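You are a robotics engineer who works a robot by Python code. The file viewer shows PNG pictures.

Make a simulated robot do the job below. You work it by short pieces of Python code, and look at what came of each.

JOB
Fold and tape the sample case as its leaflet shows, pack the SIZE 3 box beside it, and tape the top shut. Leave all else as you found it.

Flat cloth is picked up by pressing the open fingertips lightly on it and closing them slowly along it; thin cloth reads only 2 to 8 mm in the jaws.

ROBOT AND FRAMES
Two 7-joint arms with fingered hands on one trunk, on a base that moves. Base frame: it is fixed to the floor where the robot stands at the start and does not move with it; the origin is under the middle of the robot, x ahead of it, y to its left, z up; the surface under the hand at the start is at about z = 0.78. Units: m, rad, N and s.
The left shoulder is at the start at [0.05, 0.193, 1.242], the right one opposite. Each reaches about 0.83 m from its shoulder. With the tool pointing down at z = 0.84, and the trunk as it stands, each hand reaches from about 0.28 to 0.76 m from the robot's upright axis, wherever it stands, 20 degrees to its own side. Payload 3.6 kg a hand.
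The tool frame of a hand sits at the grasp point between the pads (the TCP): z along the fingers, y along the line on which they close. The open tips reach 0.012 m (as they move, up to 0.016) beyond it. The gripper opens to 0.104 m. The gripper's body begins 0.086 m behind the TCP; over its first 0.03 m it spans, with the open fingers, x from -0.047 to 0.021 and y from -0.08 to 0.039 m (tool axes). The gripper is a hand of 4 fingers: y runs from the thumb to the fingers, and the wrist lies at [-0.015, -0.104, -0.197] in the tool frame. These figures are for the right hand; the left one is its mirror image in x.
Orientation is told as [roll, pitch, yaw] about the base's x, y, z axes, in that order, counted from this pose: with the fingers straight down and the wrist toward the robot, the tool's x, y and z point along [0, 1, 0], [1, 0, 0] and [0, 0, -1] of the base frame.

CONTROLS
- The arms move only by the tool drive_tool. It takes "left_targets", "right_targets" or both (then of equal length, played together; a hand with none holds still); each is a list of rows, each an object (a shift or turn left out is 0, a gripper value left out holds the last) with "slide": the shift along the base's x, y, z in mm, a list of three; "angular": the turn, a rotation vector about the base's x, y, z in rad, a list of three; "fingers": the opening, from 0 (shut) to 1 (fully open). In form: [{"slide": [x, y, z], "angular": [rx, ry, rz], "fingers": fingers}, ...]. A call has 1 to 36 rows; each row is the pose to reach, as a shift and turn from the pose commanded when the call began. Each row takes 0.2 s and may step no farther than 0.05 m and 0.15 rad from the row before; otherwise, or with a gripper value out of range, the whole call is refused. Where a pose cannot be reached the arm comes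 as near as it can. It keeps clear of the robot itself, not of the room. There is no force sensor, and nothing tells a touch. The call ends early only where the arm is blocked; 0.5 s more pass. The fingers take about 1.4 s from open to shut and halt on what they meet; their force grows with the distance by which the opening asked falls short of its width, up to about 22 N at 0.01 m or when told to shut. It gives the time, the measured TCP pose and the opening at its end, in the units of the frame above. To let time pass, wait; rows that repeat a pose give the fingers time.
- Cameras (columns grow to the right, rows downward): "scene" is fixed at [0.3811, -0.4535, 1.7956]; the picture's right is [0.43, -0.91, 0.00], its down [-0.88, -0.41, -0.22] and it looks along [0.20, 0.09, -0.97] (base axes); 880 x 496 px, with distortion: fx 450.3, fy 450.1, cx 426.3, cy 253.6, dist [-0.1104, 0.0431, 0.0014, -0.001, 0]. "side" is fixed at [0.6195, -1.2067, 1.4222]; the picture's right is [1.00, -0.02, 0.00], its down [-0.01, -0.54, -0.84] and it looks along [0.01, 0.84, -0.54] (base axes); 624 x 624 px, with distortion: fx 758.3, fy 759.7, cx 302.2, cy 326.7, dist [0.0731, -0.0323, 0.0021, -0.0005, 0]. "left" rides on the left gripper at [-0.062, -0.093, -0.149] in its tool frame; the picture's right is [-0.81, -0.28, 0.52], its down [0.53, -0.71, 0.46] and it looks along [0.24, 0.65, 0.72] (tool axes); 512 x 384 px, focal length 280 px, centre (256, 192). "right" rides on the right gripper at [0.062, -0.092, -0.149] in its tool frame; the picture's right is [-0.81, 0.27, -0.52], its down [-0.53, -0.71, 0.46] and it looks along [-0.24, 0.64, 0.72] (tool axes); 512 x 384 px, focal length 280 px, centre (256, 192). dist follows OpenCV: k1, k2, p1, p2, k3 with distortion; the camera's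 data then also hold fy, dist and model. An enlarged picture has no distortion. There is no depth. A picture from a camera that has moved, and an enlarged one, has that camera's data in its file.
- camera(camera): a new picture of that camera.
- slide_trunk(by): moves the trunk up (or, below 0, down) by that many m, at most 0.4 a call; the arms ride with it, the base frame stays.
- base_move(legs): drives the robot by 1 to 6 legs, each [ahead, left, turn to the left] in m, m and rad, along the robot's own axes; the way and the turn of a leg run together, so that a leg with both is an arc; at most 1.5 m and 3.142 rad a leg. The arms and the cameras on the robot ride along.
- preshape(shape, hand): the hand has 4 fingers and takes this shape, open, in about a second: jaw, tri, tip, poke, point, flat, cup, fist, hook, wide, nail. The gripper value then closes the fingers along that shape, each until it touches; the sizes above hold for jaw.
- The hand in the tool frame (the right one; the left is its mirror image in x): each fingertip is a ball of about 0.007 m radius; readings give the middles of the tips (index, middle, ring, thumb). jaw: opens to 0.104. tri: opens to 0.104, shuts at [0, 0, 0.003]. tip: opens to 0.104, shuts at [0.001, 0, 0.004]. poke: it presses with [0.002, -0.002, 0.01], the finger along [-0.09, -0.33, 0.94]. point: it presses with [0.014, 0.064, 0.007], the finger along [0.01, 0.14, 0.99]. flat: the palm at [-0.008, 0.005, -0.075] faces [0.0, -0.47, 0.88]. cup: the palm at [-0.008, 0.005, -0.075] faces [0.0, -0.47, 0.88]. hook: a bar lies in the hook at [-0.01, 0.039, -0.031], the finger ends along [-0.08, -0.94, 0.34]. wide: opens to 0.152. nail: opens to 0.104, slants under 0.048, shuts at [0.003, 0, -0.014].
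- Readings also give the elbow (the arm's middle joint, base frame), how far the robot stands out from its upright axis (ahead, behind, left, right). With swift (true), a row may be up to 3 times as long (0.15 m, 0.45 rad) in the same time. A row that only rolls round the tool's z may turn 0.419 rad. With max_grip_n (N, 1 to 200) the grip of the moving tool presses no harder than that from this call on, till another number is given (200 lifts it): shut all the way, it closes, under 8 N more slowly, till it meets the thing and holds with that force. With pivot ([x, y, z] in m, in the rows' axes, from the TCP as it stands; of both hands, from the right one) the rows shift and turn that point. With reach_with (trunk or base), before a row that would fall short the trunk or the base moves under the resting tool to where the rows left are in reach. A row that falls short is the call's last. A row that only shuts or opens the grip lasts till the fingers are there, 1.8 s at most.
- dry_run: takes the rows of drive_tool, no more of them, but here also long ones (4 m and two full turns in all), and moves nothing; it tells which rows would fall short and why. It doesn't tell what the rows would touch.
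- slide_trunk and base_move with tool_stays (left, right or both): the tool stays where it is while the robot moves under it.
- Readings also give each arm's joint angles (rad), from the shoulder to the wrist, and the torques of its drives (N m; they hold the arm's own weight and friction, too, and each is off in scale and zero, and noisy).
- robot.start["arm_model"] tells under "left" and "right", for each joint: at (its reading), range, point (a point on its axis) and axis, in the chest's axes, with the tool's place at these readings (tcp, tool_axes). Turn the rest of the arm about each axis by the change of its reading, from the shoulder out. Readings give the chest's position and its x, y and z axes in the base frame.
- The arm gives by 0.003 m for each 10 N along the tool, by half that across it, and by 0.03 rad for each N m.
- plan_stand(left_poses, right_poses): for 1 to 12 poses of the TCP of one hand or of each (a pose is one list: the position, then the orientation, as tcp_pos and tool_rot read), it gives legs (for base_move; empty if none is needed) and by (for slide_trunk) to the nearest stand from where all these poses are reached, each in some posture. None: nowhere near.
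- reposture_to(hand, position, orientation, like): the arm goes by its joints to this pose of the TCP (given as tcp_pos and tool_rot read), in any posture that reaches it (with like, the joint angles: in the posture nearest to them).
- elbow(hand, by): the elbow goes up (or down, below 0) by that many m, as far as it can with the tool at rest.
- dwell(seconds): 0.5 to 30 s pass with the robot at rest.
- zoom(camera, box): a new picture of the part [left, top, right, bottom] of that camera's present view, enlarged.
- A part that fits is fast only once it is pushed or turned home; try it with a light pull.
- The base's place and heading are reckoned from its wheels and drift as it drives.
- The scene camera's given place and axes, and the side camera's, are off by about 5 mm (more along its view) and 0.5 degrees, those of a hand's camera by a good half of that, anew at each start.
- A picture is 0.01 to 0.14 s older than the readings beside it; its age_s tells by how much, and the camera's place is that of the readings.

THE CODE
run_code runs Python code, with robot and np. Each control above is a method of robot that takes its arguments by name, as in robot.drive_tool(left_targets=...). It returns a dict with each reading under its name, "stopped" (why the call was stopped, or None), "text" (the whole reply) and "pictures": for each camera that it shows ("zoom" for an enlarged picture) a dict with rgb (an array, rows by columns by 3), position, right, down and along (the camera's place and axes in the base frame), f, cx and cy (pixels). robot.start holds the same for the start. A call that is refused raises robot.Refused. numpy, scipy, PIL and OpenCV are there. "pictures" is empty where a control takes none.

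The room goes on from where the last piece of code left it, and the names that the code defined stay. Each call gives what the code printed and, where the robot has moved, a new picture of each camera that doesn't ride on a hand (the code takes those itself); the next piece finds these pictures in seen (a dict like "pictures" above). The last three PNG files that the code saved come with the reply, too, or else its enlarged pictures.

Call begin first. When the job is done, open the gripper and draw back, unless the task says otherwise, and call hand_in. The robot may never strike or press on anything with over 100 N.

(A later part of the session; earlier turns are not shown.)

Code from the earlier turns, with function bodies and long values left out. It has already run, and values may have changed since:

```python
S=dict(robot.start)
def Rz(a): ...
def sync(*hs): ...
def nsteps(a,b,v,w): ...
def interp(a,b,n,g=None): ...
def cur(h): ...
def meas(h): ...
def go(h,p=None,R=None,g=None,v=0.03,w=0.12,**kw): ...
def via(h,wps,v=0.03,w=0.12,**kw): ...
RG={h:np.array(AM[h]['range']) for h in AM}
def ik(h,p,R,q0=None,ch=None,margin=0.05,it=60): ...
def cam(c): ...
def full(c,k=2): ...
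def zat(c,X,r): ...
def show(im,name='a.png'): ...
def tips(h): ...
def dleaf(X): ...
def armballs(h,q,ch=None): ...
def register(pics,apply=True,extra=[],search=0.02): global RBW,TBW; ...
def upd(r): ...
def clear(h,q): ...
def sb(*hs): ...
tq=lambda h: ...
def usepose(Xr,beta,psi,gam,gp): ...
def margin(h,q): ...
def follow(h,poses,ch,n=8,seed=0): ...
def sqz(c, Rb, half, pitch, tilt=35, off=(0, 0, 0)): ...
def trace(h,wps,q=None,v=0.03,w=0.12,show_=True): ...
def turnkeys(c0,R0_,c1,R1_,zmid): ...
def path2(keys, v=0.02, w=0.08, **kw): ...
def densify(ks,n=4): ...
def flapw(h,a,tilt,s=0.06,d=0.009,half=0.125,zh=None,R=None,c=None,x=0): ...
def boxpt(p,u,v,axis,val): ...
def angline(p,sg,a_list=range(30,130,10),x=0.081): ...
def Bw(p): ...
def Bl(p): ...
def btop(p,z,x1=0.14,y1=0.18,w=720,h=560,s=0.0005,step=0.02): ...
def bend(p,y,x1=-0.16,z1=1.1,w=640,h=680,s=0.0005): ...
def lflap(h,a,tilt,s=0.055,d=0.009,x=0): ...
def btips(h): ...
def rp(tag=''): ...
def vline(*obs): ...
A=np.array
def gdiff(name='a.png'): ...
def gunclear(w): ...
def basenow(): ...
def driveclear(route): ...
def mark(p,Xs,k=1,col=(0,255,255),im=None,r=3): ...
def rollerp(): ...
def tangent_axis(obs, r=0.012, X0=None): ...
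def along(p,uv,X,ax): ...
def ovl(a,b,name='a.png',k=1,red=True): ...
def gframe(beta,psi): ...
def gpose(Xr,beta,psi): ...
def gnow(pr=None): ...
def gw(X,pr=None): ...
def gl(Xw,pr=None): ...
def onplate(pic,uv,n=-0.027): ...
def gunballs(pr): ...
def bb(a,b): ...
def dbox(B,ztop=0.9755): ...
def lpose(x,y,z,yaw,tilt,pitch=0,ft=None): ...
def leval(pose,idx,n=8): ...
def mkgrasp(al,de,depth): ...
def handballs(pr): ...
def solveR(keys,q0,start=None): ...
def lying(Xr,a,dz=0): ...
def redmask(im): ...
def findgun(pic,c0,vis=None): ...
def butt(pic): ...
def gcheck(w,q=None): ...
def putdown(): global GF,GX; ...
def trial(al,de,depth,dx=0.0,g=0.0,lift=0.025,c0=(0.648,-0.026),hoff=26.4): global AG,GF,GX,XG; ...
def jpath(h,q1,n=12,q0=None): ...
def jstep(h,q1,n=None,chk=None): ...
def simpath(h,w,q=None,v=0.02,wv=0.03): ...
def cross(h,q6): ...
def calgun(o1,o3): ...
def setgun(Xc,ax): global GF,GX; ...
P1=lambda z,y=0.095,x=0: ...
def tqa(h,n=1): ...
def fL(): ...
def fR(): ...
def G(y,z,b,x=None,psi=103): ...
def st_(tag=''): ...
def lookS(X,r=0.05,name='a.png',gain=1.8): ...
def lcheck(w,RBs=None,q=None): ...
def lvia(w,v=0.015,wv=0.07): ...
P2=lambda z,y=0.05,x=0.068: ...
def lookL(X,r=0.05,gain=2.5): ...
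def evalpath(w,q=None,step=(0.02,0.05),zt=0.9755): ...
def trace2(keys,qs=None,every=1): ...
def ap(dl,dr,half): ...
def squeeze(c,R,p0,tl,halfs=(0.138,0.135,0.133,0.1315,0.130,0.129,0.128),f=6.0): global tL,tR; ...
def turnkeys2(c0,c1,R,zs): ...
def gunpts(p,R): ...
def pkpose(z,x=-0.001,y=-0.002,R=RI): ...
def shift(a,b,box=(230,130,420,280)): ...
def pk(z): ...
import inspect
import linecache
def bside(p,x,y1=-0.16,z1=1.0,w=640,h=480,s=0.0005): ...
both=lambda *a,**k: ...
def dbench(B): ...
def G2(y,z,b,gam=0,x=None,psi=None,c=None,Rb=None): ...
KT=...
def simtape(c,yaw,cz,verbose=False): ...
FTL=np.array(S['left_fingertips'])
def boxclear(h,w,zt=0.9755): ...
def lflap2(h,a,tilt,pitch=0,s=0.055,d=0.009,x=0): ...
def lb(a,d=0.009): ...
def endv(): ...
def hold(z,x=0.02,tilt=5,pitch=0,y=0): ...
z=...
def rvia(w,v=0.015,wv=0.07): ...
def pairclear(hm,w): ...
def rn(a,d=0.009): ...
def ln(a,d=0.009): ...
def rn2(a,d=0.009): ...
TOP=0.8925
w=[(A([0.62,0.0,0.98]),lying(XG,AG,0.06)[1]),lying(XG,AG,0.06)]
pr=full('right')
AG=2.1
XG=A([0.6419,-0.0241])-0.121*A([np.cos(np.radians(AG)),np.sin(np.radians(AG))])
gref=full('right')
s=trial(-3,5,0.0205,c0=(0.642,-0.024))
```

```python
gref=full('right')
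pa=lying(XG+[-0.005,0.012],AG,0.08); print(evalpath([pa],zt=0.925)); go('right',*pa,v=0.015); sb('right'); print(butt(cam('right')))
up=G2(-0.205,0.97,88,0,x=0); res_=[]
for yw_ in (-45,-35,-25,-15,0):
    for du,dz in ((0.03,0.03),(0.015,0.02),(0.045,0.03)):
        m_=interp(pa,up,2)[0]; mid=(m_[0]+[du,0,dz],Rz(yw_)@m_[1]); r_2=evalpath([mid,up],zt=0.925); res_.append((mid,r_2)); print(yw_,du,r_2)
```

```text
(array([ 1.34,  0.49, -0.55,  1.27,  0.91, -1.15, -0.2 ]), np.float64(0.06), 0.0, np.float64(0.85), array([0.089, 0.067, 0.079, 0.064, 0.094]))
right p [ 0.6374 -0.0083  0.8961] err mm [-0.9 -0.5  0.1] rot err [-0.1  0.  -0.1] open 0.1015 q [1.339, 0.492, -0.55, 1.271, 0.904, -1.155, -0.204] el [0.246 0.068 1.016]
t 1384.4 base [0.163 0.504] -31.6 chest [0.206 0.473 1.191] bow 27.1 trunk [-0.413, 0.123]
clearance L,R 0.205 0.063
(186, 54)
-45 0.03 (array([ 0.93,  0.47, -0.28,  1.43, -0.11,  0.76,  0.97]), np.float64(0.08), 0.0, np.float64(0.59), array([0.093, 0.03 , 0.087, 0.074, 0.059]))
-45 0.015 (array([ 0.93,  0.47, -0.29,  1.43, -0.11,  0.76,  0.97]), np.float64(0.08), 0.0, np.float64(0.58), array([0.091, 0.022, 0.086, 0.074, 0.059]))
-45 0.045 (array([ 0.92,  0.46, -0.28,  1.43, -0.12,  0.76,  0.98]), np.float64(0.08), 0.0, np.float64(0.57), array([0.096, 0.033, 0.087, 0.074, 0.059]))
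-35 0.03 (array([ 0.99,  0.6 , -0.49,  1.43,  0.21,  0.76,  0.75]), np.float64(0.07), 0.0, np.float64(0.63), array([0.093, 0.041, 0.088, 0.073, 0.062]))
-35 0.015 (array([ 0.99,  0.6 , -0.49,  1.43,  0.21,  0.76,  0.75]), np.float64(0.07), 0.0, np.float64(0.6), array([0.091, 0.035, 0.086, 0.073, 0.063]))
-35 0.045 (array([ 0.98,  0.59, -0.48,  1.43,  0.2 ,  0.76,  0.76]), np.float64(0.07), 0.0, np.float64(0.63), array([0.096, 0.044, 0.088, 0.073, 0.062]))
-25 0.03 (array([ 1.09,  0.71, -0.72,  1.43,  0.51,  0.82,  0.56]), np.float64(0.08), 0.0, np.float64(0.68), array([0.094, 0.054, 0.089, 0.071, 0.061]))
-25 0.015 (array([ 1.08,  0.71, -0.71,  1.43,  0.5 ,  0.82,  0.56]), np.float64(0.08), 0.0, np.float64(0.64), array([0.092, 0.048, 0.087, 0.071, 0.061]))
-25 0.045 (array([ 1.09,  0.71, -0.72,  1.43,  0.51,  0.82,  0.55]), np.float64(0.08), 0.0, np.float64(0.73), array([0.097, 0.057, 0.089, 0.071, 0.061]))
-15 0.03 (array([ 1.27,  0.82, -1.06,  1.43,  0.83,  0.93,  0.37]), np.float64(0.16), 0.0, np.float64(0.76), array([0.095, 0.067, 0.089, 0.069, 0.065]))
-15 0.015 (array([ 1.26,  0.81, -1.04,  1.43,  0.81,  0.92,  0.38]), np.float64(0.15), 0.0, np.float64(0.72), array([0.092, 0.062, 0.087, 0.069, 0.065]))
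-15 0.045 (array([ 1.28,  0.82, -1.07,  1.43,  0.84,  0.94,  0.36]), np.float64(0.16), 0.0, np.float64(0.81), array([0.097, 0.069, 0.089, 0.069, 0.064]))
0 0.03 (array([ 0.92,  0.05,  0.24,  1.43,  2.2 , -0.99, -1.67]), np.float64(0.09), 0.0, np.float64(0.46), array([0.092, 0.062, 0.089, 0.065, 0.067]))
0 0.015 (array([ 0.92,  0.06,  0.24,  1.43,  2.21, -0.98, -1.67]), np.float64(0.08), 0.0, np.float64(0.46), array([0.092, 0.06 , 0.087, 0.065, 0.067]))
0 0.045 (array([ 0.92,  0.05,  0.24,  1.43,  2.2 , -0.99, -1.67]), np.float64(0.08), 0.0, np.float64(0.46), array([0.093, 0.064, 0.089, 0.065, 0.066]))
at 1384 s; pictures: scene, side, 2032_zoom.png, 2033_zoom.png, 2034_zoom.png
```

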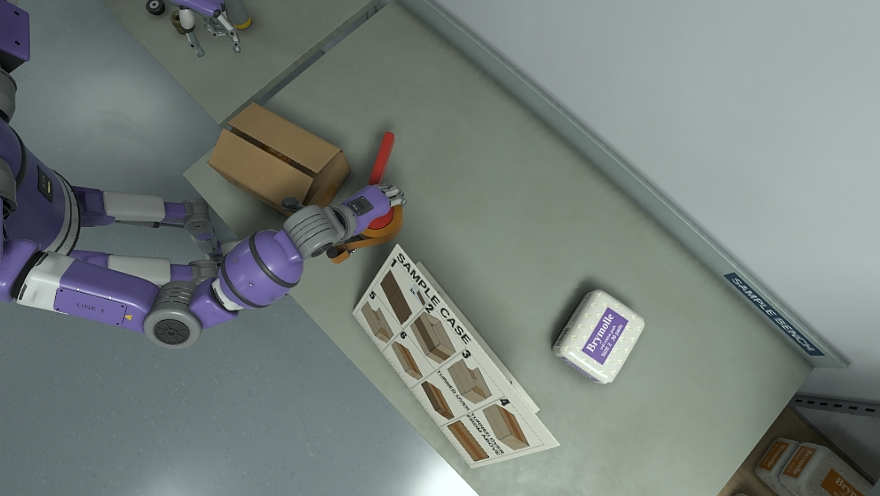

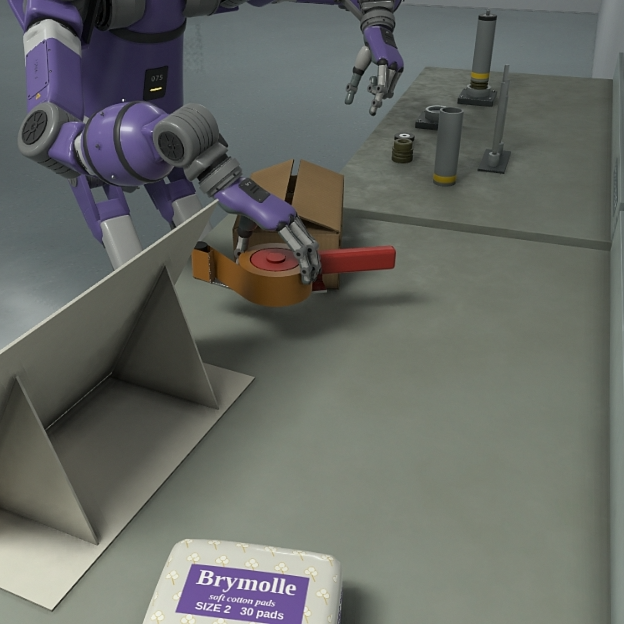

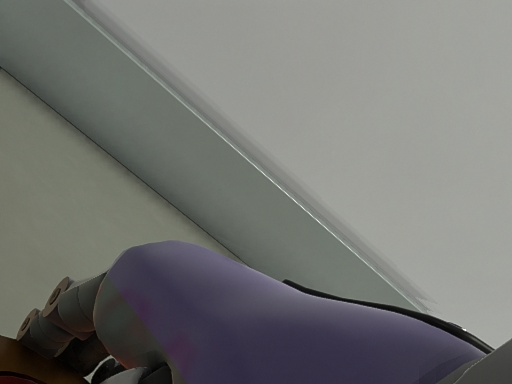

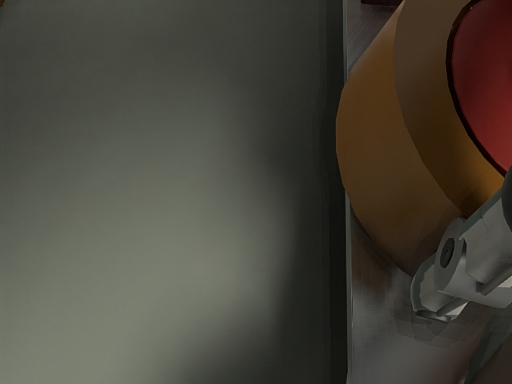

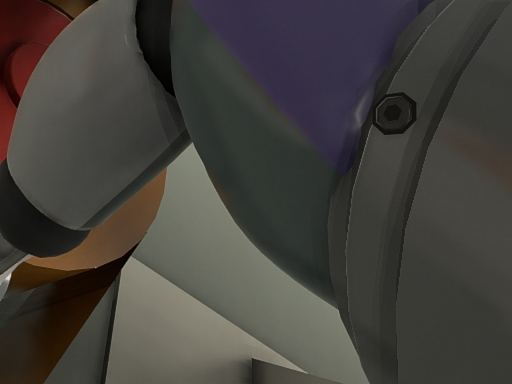

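```python
m_=interp(pa,up,2)[0]; mid=(m_[0]+[0.045,0,0.03],Rz(-28)@m_[1]); print(evalpath([mid],zt=0.925),evalpath([mid,up],zt=0.925))
go('right',*mid,v=0.025,w=0.09); sb('right'); print(butt(cam('right')))
r_=evalpath([up],zt=0.925); print(r_)
if r_[0][5]>0.3 and r_[1]<0.13:
    go('right',*up,v=0.025,w=0.09); upd(robot.dwell(seconds=1.0)); sb('right'); print(gnow(),butt(cam('right')))
ovl(gref,full('right'),'a.png'); show(zat('side',gw([0.1,0,0]),0.16),'b.png')
```

```text
(array([ 0.96,  0.3 , -0.26,  1.8 ,  0.13, -0.68,  0.35]), np.float64(0.06), 0.0, np.float64(0.7), array([0.097, 0.052, 0.088, 0.072, 0.087])) (array([ 1.05,  0.68, -0.64,  1.43,  0.42,  0.8 ,  0.61]), np.float64(0.08), 0.0, np.float64(0.7), array([0.097, 0.052, 0.088, 0.072, 0.062]))
right p [0.6712 0.0216 1.0237] err mm [-1.9 -0.3  0.2] rot err [ 0.  -0.1  0.1] open 0.1016 q [0.956, 0.297, -0.258, 1.796, 0.14, -0.679, 0.335] el [0.217 0.145 0.927]
t 1386.8 base [0.163 0.504] -31.6 chest [0.206 0.473 1.191] bow 27.1 trunk [-0.413, 0.123]
clearance L,R 0.205 0.119
(186, 55)
(array([ 1.05,  0.68, -0.65,  1.43,  0.43,  0.8 ,  0.6 ]), np.float64(0.08), 0.0, np.float64(0.71), array([0.106, 0.057, 0.133, 0.111, 0.063]))
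right p [0.6181 0.0507 1.0922] err mm [ 0.  -1.   1.2] rot err [-0.3  0.2  0.2] open 0.1016 q [1.063, 0.689, -0.661, 1.422, 0.426, 0.803, 0.616] el [0.159 0.058 0.986]
t 1391.1 base [0.163 0.504] -31.6 chest [0.206 0.473 1.191] bow 27.1 trunk [-0.413, 0.123]
clearance L,R 0.205 0.098
(array([-0.0007, -0.2065,  0.9712]), 'beta', np.float64(87.7), 'axis y,z deg', array([ 0.2, -0.3])) (187, 55)
at 1391 s; pictures: scene, side, a.png, b.png
```

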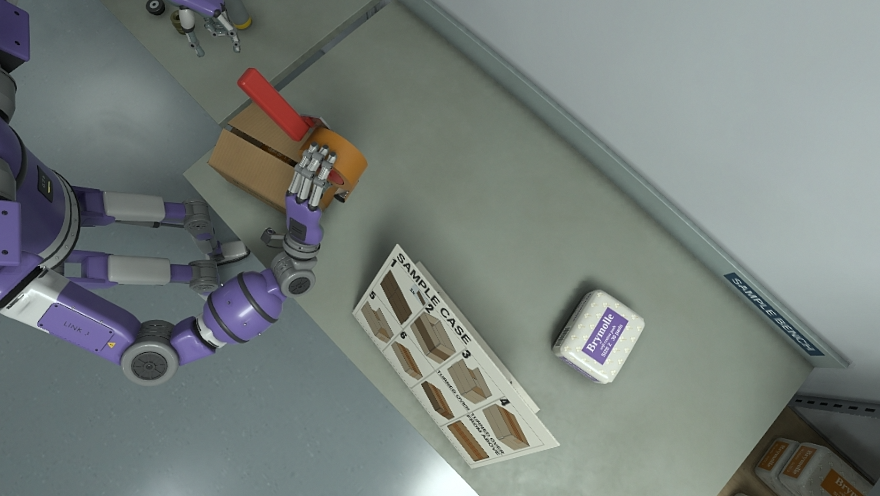

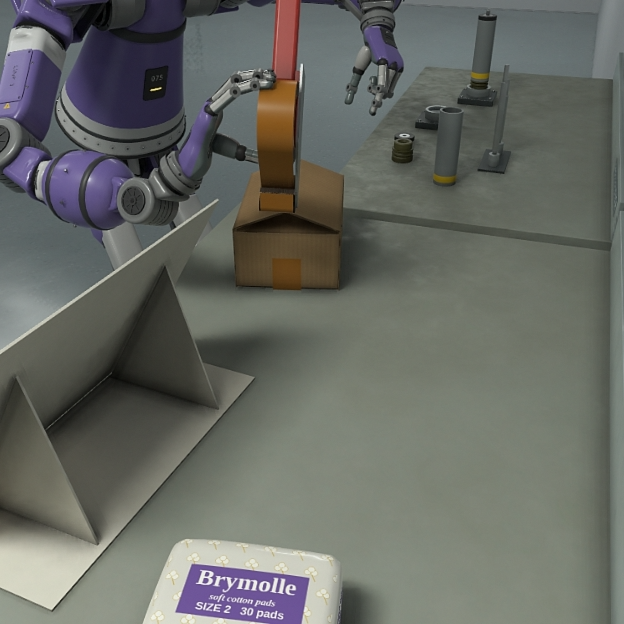

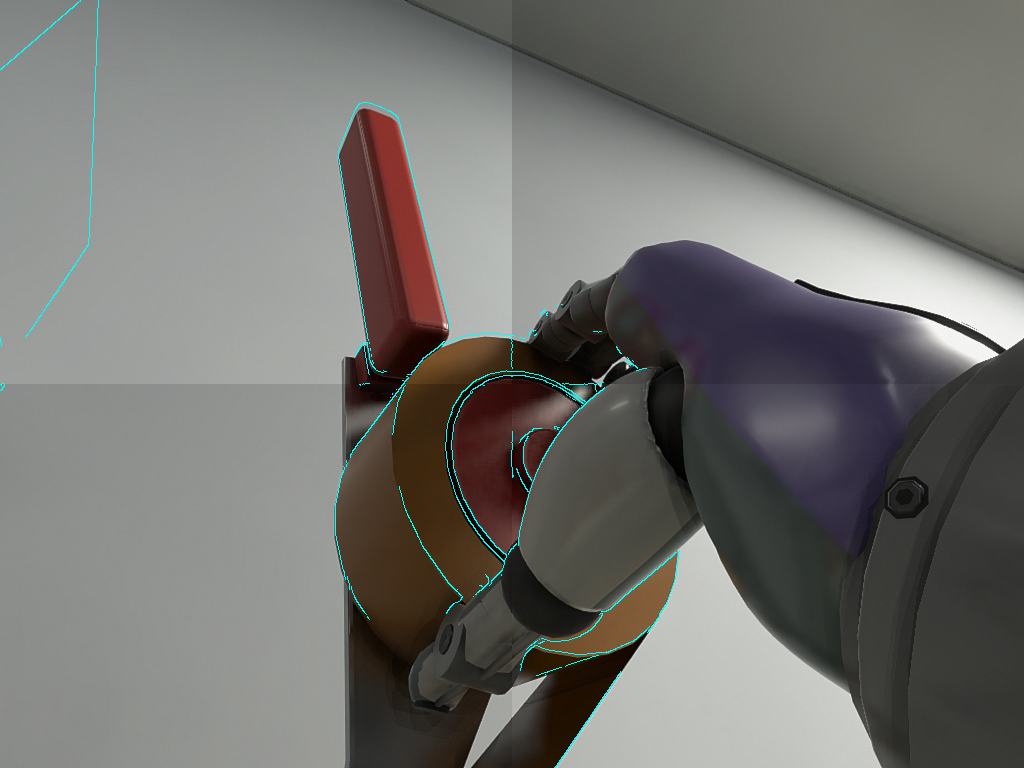

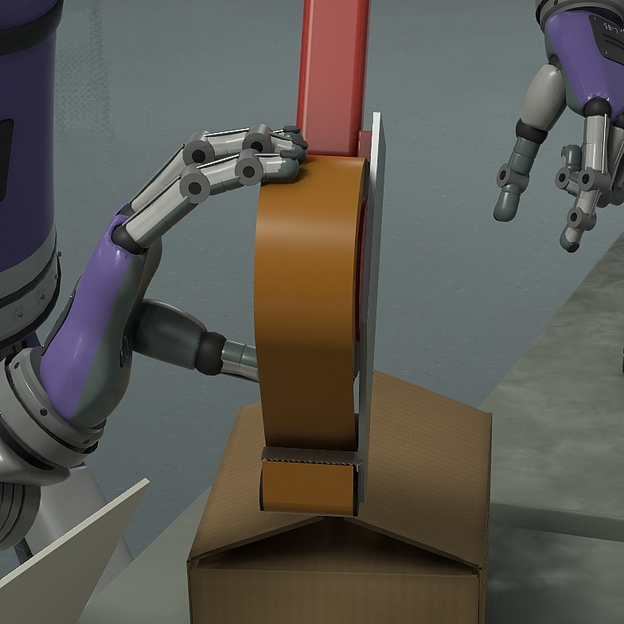

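```python
go('right',*G2(-0.19,0.965,90,0,x=0),v=0.015,w=0.06); upd(robot.dwell(seconds=1.0)); print(gnow(),butt(cam('right')))
z1=zat('side',gw([0.01,0,0]),0.05); z3=zat('left',gw([0.01,0,0]),0.05)
show(np.clip(z1['rgb'].astype(float)*1.5,0,255).astype(np.uint8),'a.png'); show(np.clip(z3['rgb'].astype(float)*1.5,0,255).astype(np.uint8),'b.png'); show(cam('left'),'c.png')
```

```text
(array([-0.    , -0.1906,  0.9655]), 'beta', np.float64(90.1), 'axis y,z deg', array([ 0.4, -0.2])) (186, 55)
at 1393 s; pictures: scene, side, a.png, b.png, c.png
```

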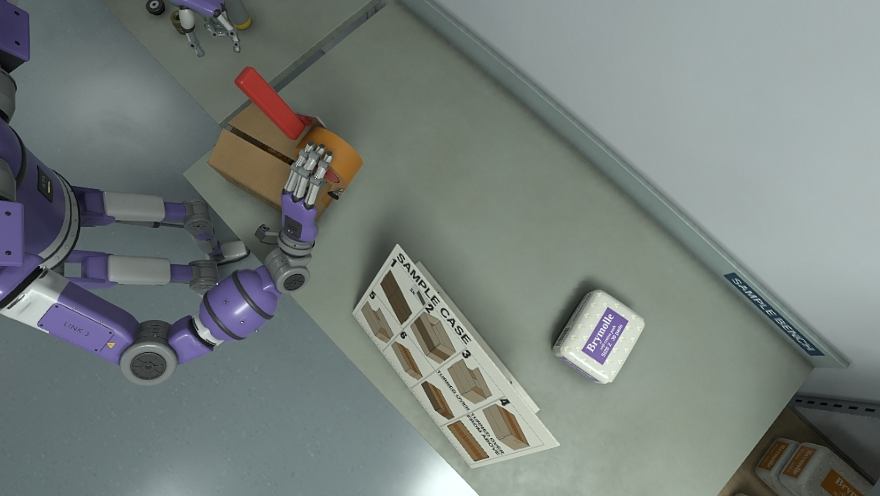

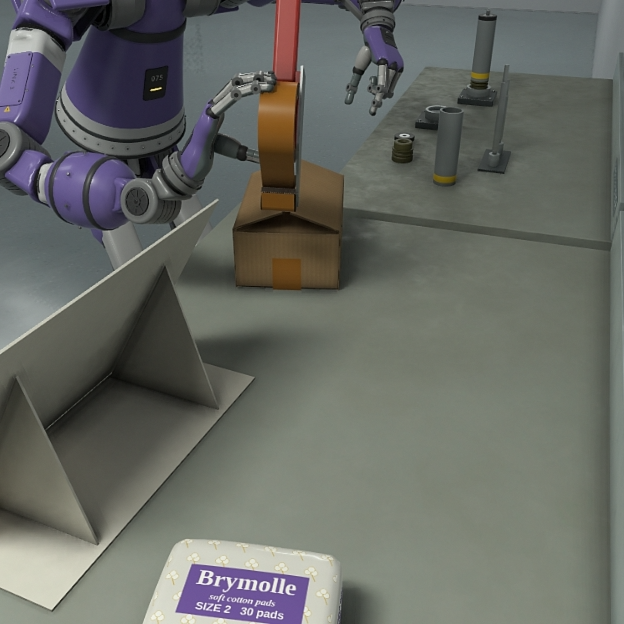

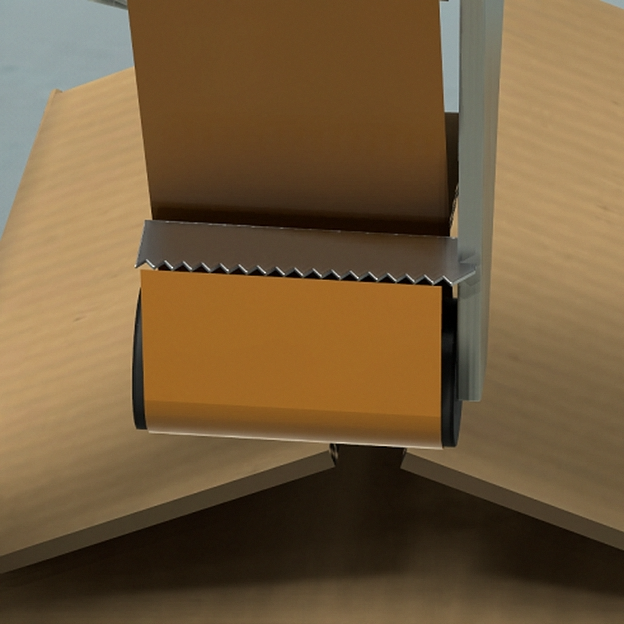

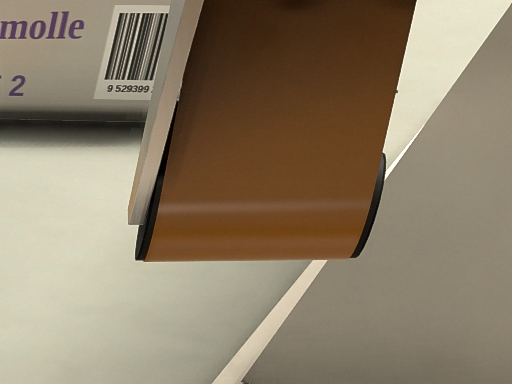

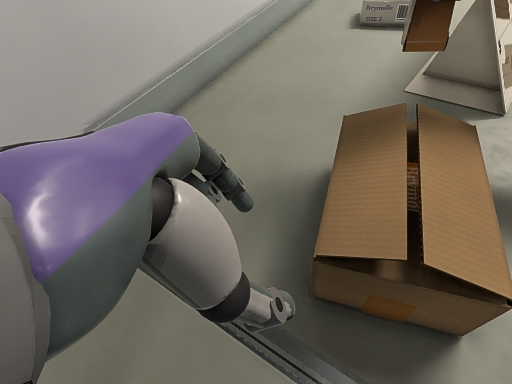

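```python
Xc,ax=calgun((z1,(148,433),(441,449),(300,350)),(z3,(147,262),(351,258),(260,180)))
setgun(Xc,ax); print(gnow())
pl=full('left'); pd=full('side')
cs=[Bw([sx*0.088,sy*0.1265,z]) for sx in(-1,1) for sy in(-1,1) for z in(0.7805,0.889)]
show(mark(pl,cs),'a.png'); show(np.hstack([bend(pd,-0.1265,x1=-0.12,z1=1.0,w=480,h=480),np.clip(bend(pl,0.1265,x1=-0.12,z1=1.0,w=480,h=480)*1.5,0,255).astype(np.uint8)]),'b.png')
print(FTL,S['left_fingertips']); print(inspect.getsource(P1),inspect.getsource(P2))
```

```text
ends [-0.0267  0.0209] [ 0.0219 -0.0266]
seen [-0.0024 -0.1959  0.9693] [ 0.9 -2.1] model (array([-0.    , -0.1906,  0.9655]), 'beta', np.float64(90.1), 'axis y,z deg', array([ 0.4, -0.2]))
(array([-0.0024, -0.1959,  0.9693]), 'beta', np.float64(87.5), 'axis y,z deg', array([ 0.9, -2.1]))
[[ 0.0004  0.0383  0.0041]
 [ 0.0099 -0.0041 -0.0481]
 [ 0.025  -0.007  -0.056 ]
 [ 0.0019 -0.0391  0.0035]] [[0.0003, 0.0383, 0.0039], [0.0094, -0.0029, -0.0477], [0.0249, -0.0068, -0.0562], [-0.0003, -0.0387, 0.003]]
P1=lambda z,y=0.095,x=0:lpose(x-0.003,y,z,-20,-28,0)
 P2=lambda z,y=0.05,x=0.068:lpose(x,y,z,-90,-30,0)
at 1393 s; pictures: a.png, b.png
```

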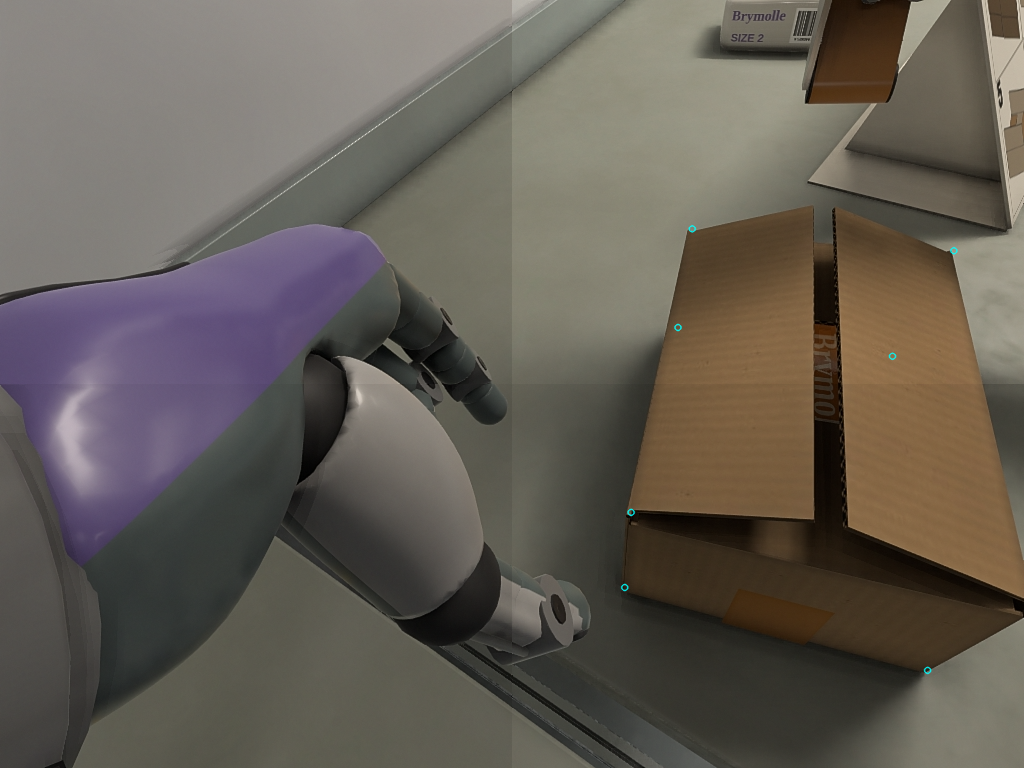

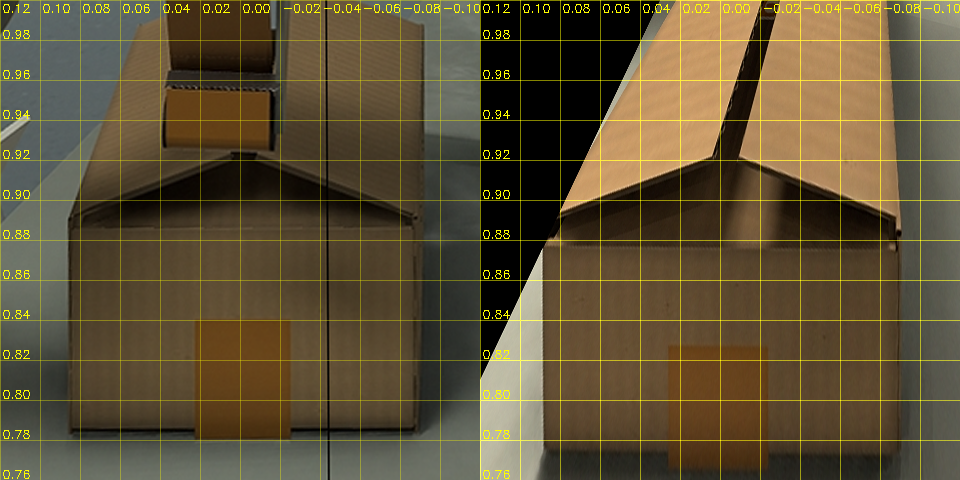

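```python
cB=Bw([0,0.002,0]); XO=0.0; DZ=TOP-0.9755; FTL=A(S['left_fingertips'])
rvia([G2(-0.19,0.93,90,0)],0.015,0.05)
P1=lambda z,y=0.095,x=0:lpose(x-0.001,y,z,-19,-28,0)
w=[P1(1.07+DZ,0.13,0.06),P1(1.035+DZ,0.10,0.01),P1(1.015+DZ)]; lcheck(w+[P1(0.982+DZ)])
lvia(w,0.02,0.08); upd(robot.dwell(seconds=0.6)); tL=tq('left'); tR=tq('right'); sb('left','right')
for z in (1.004,0.994,0.988,0.984,0.982,0.9805,0.979):
    lvia([P1(z+DZ)],0.004); print(round(z+DZ,4),btips('left')[[0,3]].ravel(),fL())
    if fL()[2]>16: break
zp1=z+DZ
show(full('left'),'a.png'); show(bend(full('side'),-0.1265,x1=-0.12,z1=1.0,w=480,h=480),'b.png')
```

```text
[ 1.07  0.79 -0.56  2.48  0.6  -1.74  1.59] 0.026 0.17 right,leaf/tall [0.197 0.14 ] el [0.11 0.47 1.01]
[ 0.86  0.4  -0.6   2.48  0.16 -1.9   1.39] 0.027 0.12 right,leaf/tall [0.185 0.14 ] el [0.03 0.41 0.92]
[ 0.66  0.21 -0.51  2.48 -0.06 -1.84  1.15] 0.022 0.07 right,leaf/tall [0.19  0.214] el [-0.05  0.41  0.88]
[ 0.51  0.21 -0.48  2.48 -0.12 -1.68  1.11] 0.014 0.05 right,leaf/tall [0.202 0.281] el [-0.08  0.45  0.87]
NOTE ['left hand out of reach, approached as far as the arm can: row 6 (row 6: joint 4 at its end (1 is at the shoulder); short by 0.011 m and 0.07 rad)']
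STOPPED: None
Traceback (most recent call last):
  File "code247", line 5, in <module>
    lvia(w,0.02,0.08); upd(robot.dwell(seconds=0.6)); tL=tq('left'); tR=tq('right'); sb('left','right')
    ~~~~^^^^^^^^^^^^^
  File "code166", line 1, in lvia
    def lvia(w,v=0.015,wv=0.07): play({'left':seg('left',w,v,wv),'right':[(CMD['right'][0],CMD['right'][1],None)]})
                                 ~~~~^^^^^^^^^^^^^^^^^^^^^^^^^^^^^^^^^^^^^^^^^^^^^^^^^^^^^^^^^^^^^^^^^^^^^^^^^^^^^^
  File "code13", line 11, in play
    print('STOPPED:',r['stopped']); sync(*paths.keys()); raise RuntimeError('motion stopped')
                                                         ^^^^^^^^^^^^^^^^^^^^^^^^^^^^^^^^^^^^
RuntimeError: motion stopped
at 1395 s; pictures: scene, side
```

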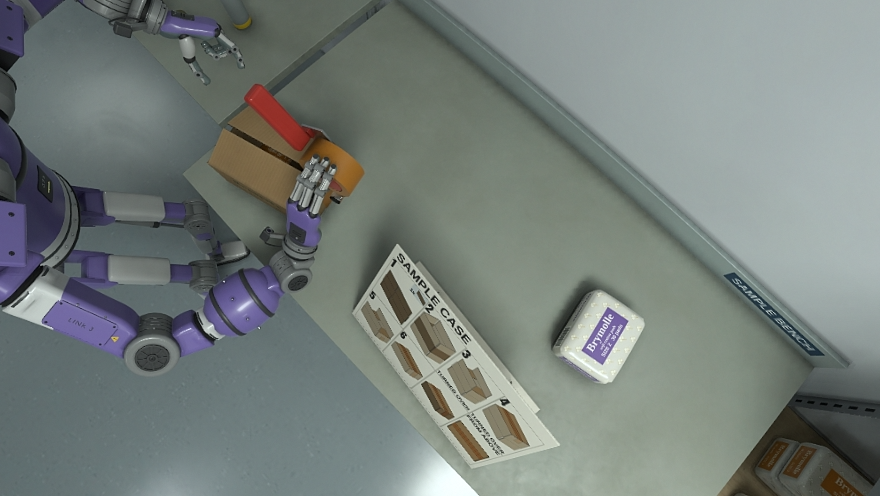

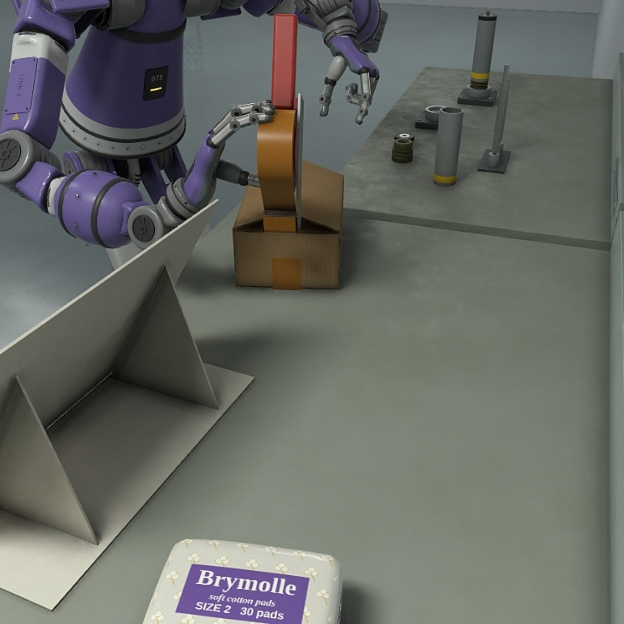

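```python
upd(robot.dwell(seconds=0.6)); sync()
r=upd(robot.slide_trunk(by=0.05)); upd(robot.dwell(seconds=1.0)); sync(); print(r['stopped']); sb('left','right'); print(gnow(),butt(cam('right')))
w=[lpose(0.07,0.13,0.99,-35,-28,0),P1(1.035+DZ,0.10,0.01),P1(1.015+DZ)]; lcheck(w+[P1(0.982+DZ)])
gcheck([G2(*k) for k in KT])
```

```text
None
left p [0.6156 0.411  1.0459] err mm [0. 0. 0.] rot err [0. 0. 0.] open 0.0621 q [0.806, 0.979, -0.335, 2.45, 0.84, -1.447, 1.314] el [0.529 0.799 1.08 ]
right p [0.6126 0.0624 1.098 ] err mm [0. 0. 0.] rot err [0. 0. 0.] open 0.102 q [0.867, 0.522, -0.534, 1.295, 0.278, 0.876, 0.686] el [0.163 0.107 1.001]
t 1398.1 base [0.163 0.504] -31.6 chest [0.192 0.482 1.243] bow 21.5 trunk [-0.463, 0.073]
clearance L,R 0.22 0.119
(array([-0.0014, -0.1912,  0.9803]), 'beta', np.float64(90.0), 'axis y,z deg', array([-0. , -0.1])) (188, 53)
[ 0.7   0.91 -0.43  2.4   0.67 -1.31  1.27] 0.0 0.04 right,leaf/tall [0.249 0.217] el [0.08 0.55 1.05]
[ 0.68  0.58 -0.72  2.45  0.1  -1.65  1.55] 0.0 0.15 right,leaf/tall [0.219 0.206] el [0.03 0.48 0.98]
[ 0.65  0.57 -0.77  2.42  0.03 -1.61  1.56] 0.0 0.02 right,leaf/tall [0.213 0.213] el [0.02 0.48 0.98]
[ 0.59  0.58 -0.8   2.35 -0.03 -1.49  1.59] 0.0 0.03 right,leaf/tall [0.215 0.223] el [0.01 0.5  0.97]
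[ 0.93  0.44 -0.59  0.96  0.22  1.14  0.69] 0.0 gun:leaf,box,bench arm:leaf,box left [0.123 0.028 0.126 0.085 0.028 0.235]
[ 0.8   0.37 -0.54  1.    0.4   0.91  0.82] 0.0 gun:leaf,box,bench arm:leaf,box left [0.12  0.022 0.07  0.091 0.026 0.243]
[ 0.74  0.34 -0.53  1.05  0.44  0.81  0.8 ] 0.0 gun:leaf,box,bench arm:leaf,box left [ 0.128 -0.002  0.046  0.102  0.016  0.275]
[ 0.7   0.37 -0.48  1.23  0.48  0.73  0.78] 0.0 gun:leaf,box,bench arm:leaf,box left [ 0.132 -0.005  0.058  0.112  0.015  0.275]
[ 0.68  0.41 -0.53  1.32  0.27  0.94  0.57] 0.0 gun:leaf,box,bench arm:leaf,box left [ 0.141 -0.02   0.096  0.127 -0.018  0.189]
[ 0.46  0.34 -0.58  1.61  0.16  0.86  0.32] 0.0 gun:leaf,box,bench arm:leaf,box left [ 0.211 -0.02   0.108  0.185 -0.018  0.061]
[ 0.31  0.25 -0.75  1.76 -0.06  0.81  0.04] 0.0 gun:leaf,box,bench arm:leaf,box left [ 0.335 -0.02   0.107  0.293 -0.018  0.001]
[ 0.29  0.23 -0.8   1.72 -0.14  0.8  -0.03] 0.0 gun:leaf,box,bench arm:leaf,box left [ 0.469 -0.012  0.088  0.336 -0.004  0.003]
[ 0.33  0.23 -0.79  1.6  -0.13  0.84 -0.01] 0.0 gun:leaf,box,bench arm:leaf,box left [ 0.469 -0.008  0.046  0.33   0.003  0.017]
[ 0.21  0.12 -0.74  1.63  0.05  0.81  0.07] 0.0 gun:leaf,box,bench arm:leaf,box left [ 0.473 -0.014  0.045  0.333 -0.     0.008]
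[ 0.07 -0.01 -0.73  1.62  0.18  0.8   0.11] 0.0 gun:leaf,box,bench arm:leaf,box left [ 0.476 -0.011  0.047  0.315 -0.003 -0.004]
at 1398 s; pictures: scene, side
```

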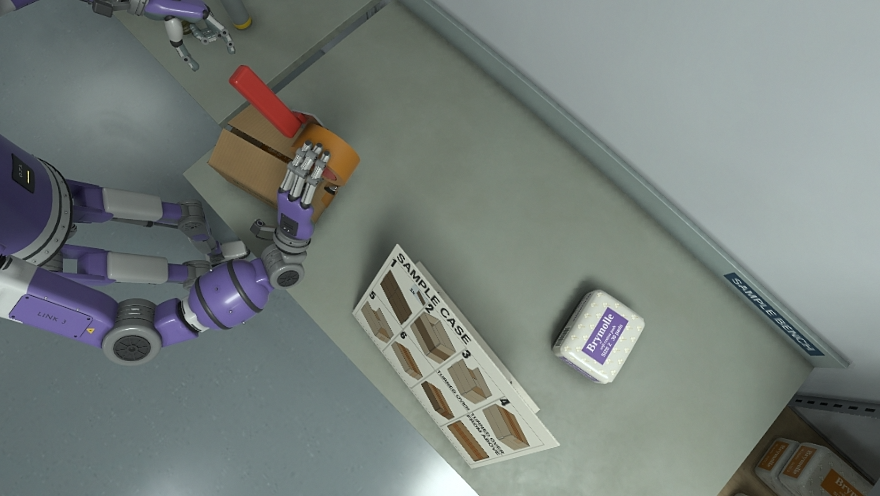

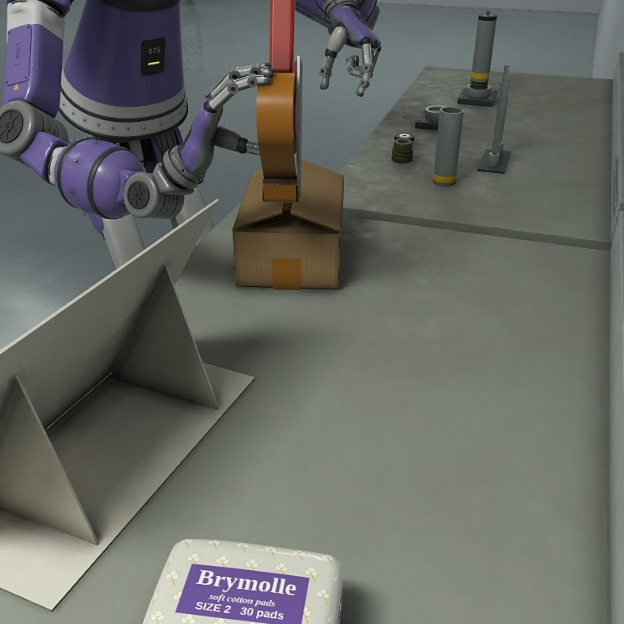

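```python
lvia(w,0.02,0.08); rvia([G2(-0.19,0.93,90,0)],0.015,0.05); upd(robot.dwell(seconds=0.6)); tL=tq('left'); tR=tq('right'); sb('left','right')
for z in (1.004,0.994,0.988,0.984,0.982,0.9805,0.979):
    lvia([P1(z+DZ)],0.004); print(round(z+DZ,4),btips('left')[[0,3]].ravel(),fL())
    if fL()[2]>16: break
zp1=z+DZ
show(full('left'),'a.png'); show(bend(full('side'),-0.1265,x1=-0.12,z1=1.0,w=480,h=480),'b.png')
```

```text
left p [0.5467 0.3372 0.9347] err mm [-0.3 -0.1 -0.3] rot err [ 0.4 -0.  -0.1] open 0.0621 q [0.642, 0.555, -0.764, 2.419, 0.021, -1.616, 1.55] el [0.468 0.712 0.975]
right p [0.6132 0.0634 1.0472] err mm [-0.2 -0.3 -0.5] rot err [-0.1  0.   0.3] open 0.1013 q [0.873, 0.459, -0.565, 1.107, 0.244, 1.035, 0.679] el [0.176 0.12  0.993]
t 1402.1 base [0.163 0.504] -31.6 chest [0.192 0.482 1.243] bow 21.5 trunk [-0.463, 0.073]
clearance L,R 0.222 0.104
0.921 [ 0.0359  0.0814  0.9206 -0.0362  0.1085  0.9206] [ 0.1 -0.2 -0.4]
0.911 [ 0.0353  0.0817  0.9124 -0.0372  0.1082  0.9127] [-0.4  1.   4.4]
0.905 [ 0.0345  0.081   0.9072 -0.0389  0.1081  0.9067] [ 0.5 -1.   6. ]
0.901 [ 0.0356  0.0806  0.9026 -0.0352  0.1077  0.9029] [-0.1 -0.1  7.4]
0.899 [ 0.0339  0.0803  0.9031 -0.0365  0.1078  0.9031] [ 0.3 -0.8  7.6]
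0.8975 [ 0.0362  0.0805  0.9021 -0.0361  0.1091  0.9011] [0.7 0.6 7.8]
0.896 [ 0.0344  0.0805  0.9005 -0.0381  0.1077  0.9007] [0.6 1.3 8.9]
at 1408 s; pictures: scene, side, a.png, b.png
```

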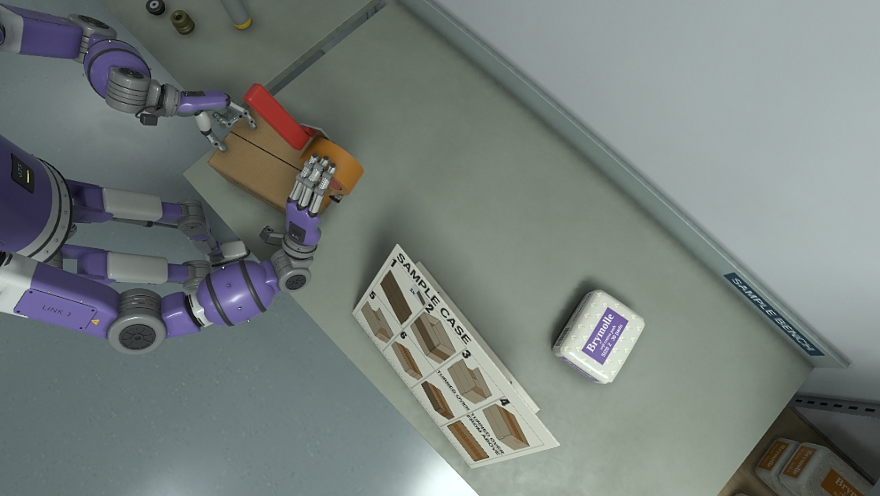

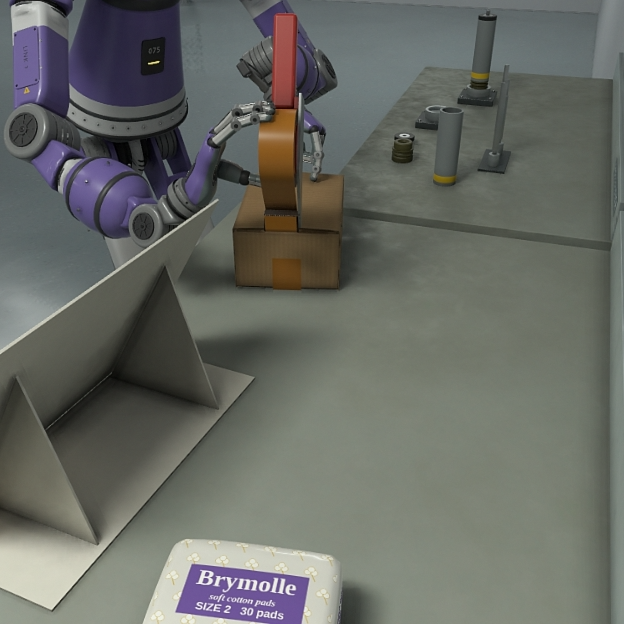

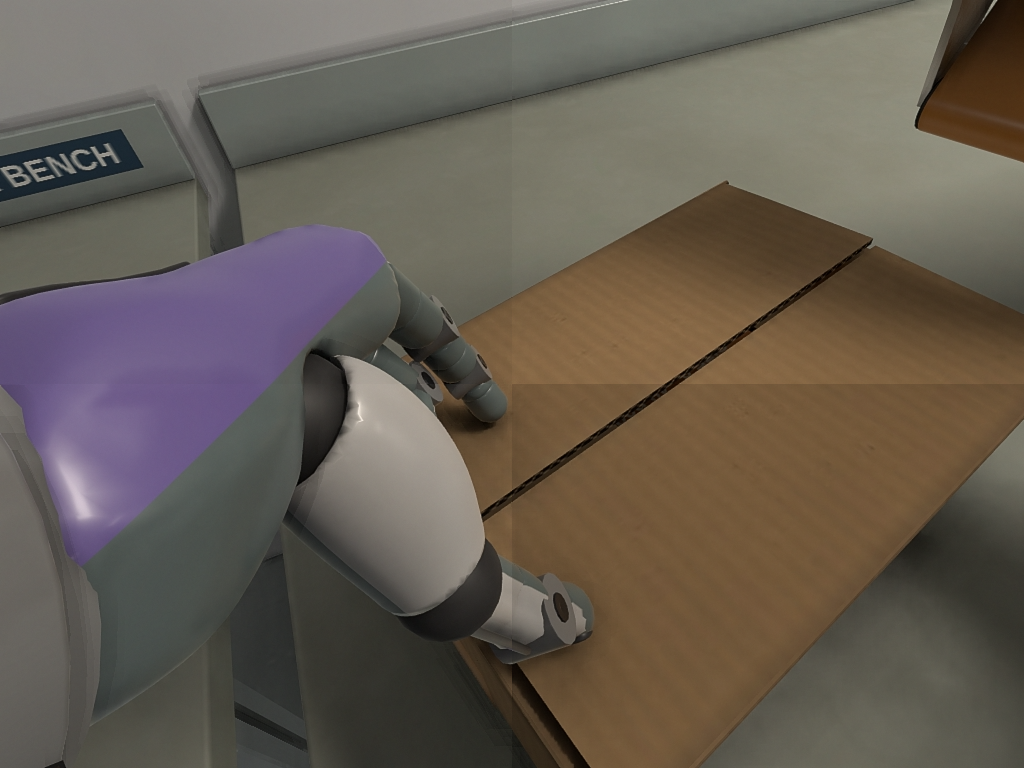

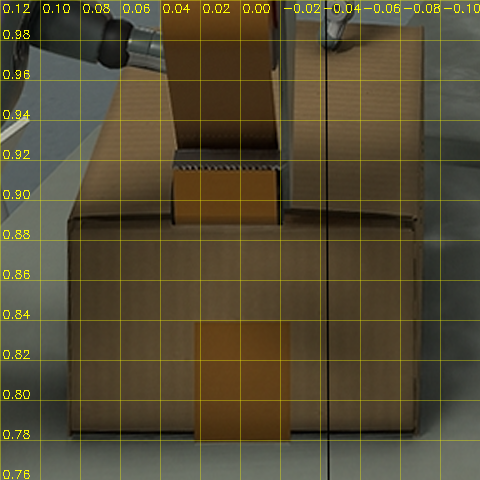

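```python
for z in (0.8945,0.893,0.8915,0.890,0.889):
    lvia([P1(z)],0.003); print(z,btips('left')[[0,3]].ravel(),fL()); zp1=z
    if fL()[2]>15: break
show(bend(zat('side',Bw([0,-0.1265,0.88]),0.11),-0.1265,x1=-0.12,z1=0.96,w=480,h=380),'b.png')
w=[G2(-0.18,TOP-0.015,105,2),G2(-0.162,TOP-0.04,118,5)]
def rcheck(w,zt=TOP):
    q=A(S['right_joint angles']); a=cur('right'); Lb=armballs('left',S['left_joint angles'])
    for b in w:
        m=[9]*6; e_=0; mg=9
        for p,R,_ in interp(a,b,max(4,nsteps(a,b,0.02,0.08))):
            q,e=ik('right',p,R,q,margin=0.03); e_=max(e_,e); Gb=gunballs((p,R)); Ar=np.vstack([armballs('right',q)[:10],handballs((p,R))]); mg=min(mg,np.minimum(q-RG['right'][:,0],RG['right'][:,1]-q).min())
            m=np.minimum(m,[min((dleaf(Gb[:,:3])-Gb[:,3]).min(),clear('right',q)),dbox(Gb[3:],zt)[0],dbench(Gb)[0],dbox(Ar,zt)[0],dbench(Ar)[0],bb(np.vstack([Gb,Ar]),Lb)[0]])
        a=b; print(q.round(2),round(e_,3),round(mg,2),'leaf, gun:box,bench, arm:box,bench, left',np.round(m,3))
rcheck(w+[G2(-0.15,TOP-0.053,121,6),G2(-0.131,TOP-0.053,121,6),G2(-0.131,TOP-0.008,121,2),G2(-0.114,TOP+0.011,95,0),G2(-0.008,TOP+0.0075,88,0)])
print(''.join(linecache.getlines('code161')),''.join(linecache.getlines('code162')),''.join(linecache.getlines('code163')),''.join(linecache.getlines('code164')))
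```

```text
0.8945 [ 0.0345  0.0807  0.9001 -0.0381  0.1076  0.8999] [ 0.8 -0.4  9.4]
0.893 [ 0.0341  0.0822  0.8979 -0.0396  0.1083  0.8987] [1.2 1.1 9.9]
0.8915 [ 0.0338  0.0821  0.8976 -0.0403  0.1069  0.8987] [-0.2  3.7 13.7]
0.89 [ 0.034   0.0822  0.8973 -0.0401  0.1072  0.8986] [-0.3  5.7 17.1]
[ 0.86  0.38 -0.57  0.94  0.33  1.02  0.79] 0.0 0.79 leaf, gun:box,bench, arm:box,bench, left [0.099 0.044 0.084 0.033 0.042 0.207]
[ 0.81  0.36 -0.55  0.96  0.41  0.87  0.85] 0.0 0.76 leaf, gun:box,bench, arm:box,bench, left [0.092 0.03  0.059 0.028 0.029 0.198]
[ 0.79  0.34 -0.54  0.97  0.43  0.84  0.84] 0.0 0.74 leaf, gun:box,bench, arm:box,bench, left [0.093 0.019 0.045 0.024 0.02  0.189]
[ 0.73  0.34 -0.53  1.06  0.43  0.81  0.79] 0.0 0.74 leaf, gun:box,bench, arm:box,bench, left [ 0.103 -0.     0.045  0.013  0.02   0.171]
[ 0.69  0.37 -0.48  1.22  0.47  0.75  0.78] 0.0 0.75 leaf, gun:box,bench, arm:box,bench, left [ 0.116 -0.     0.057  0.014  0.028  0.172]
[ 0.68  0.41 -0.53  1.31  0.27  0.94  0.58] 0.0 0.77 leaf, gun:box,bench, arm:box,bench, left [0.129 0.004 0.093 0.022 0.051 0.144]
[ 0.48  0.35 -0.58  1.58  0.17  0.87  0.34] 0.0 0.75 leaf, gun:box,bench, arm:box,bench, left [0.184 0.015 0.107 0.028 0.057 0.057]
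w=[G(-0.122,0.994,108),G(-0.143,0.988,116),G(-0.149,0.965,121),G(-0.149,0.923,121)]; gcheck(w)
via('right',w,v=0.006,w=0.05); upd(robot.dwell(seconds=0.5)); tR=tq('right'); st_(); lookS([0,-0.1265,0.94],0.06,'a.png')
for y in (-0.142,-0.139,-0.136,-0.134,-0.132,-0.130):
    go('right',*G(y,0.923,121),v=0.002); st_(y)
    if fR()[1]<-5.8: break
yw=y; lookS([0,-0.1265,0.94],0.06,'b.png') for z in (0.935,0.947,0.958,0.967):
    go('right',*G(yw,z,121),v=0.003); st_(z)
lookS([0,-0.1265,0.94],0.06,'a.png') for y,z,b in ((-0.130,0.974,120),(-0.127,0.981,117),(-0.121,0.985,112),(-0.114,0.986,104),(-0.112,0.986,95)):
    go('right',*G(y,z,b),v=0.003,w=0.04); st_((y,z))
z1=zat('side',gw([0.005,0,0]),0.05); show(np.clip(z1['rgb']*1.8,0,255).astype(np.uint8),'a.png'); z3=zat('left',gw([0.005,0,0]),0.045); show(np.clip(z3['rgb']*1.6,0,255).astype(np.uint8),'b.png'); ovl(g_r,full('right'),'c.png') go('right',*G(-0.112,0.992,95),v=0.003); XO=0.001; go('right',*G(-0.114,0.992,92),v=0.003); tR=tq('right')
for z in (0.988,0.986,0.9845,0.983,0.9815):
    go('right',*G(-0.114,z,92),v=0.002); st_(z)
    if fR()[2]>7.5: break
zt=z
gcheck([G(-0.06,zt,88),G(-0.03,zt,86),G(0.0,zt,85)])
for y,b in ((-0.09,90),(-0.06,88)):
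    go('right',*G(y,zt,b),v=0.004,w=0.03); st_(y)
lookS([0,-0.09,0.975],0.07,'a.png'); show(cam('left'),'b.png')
at 1410 s; pictures: scene, side, b.png
```

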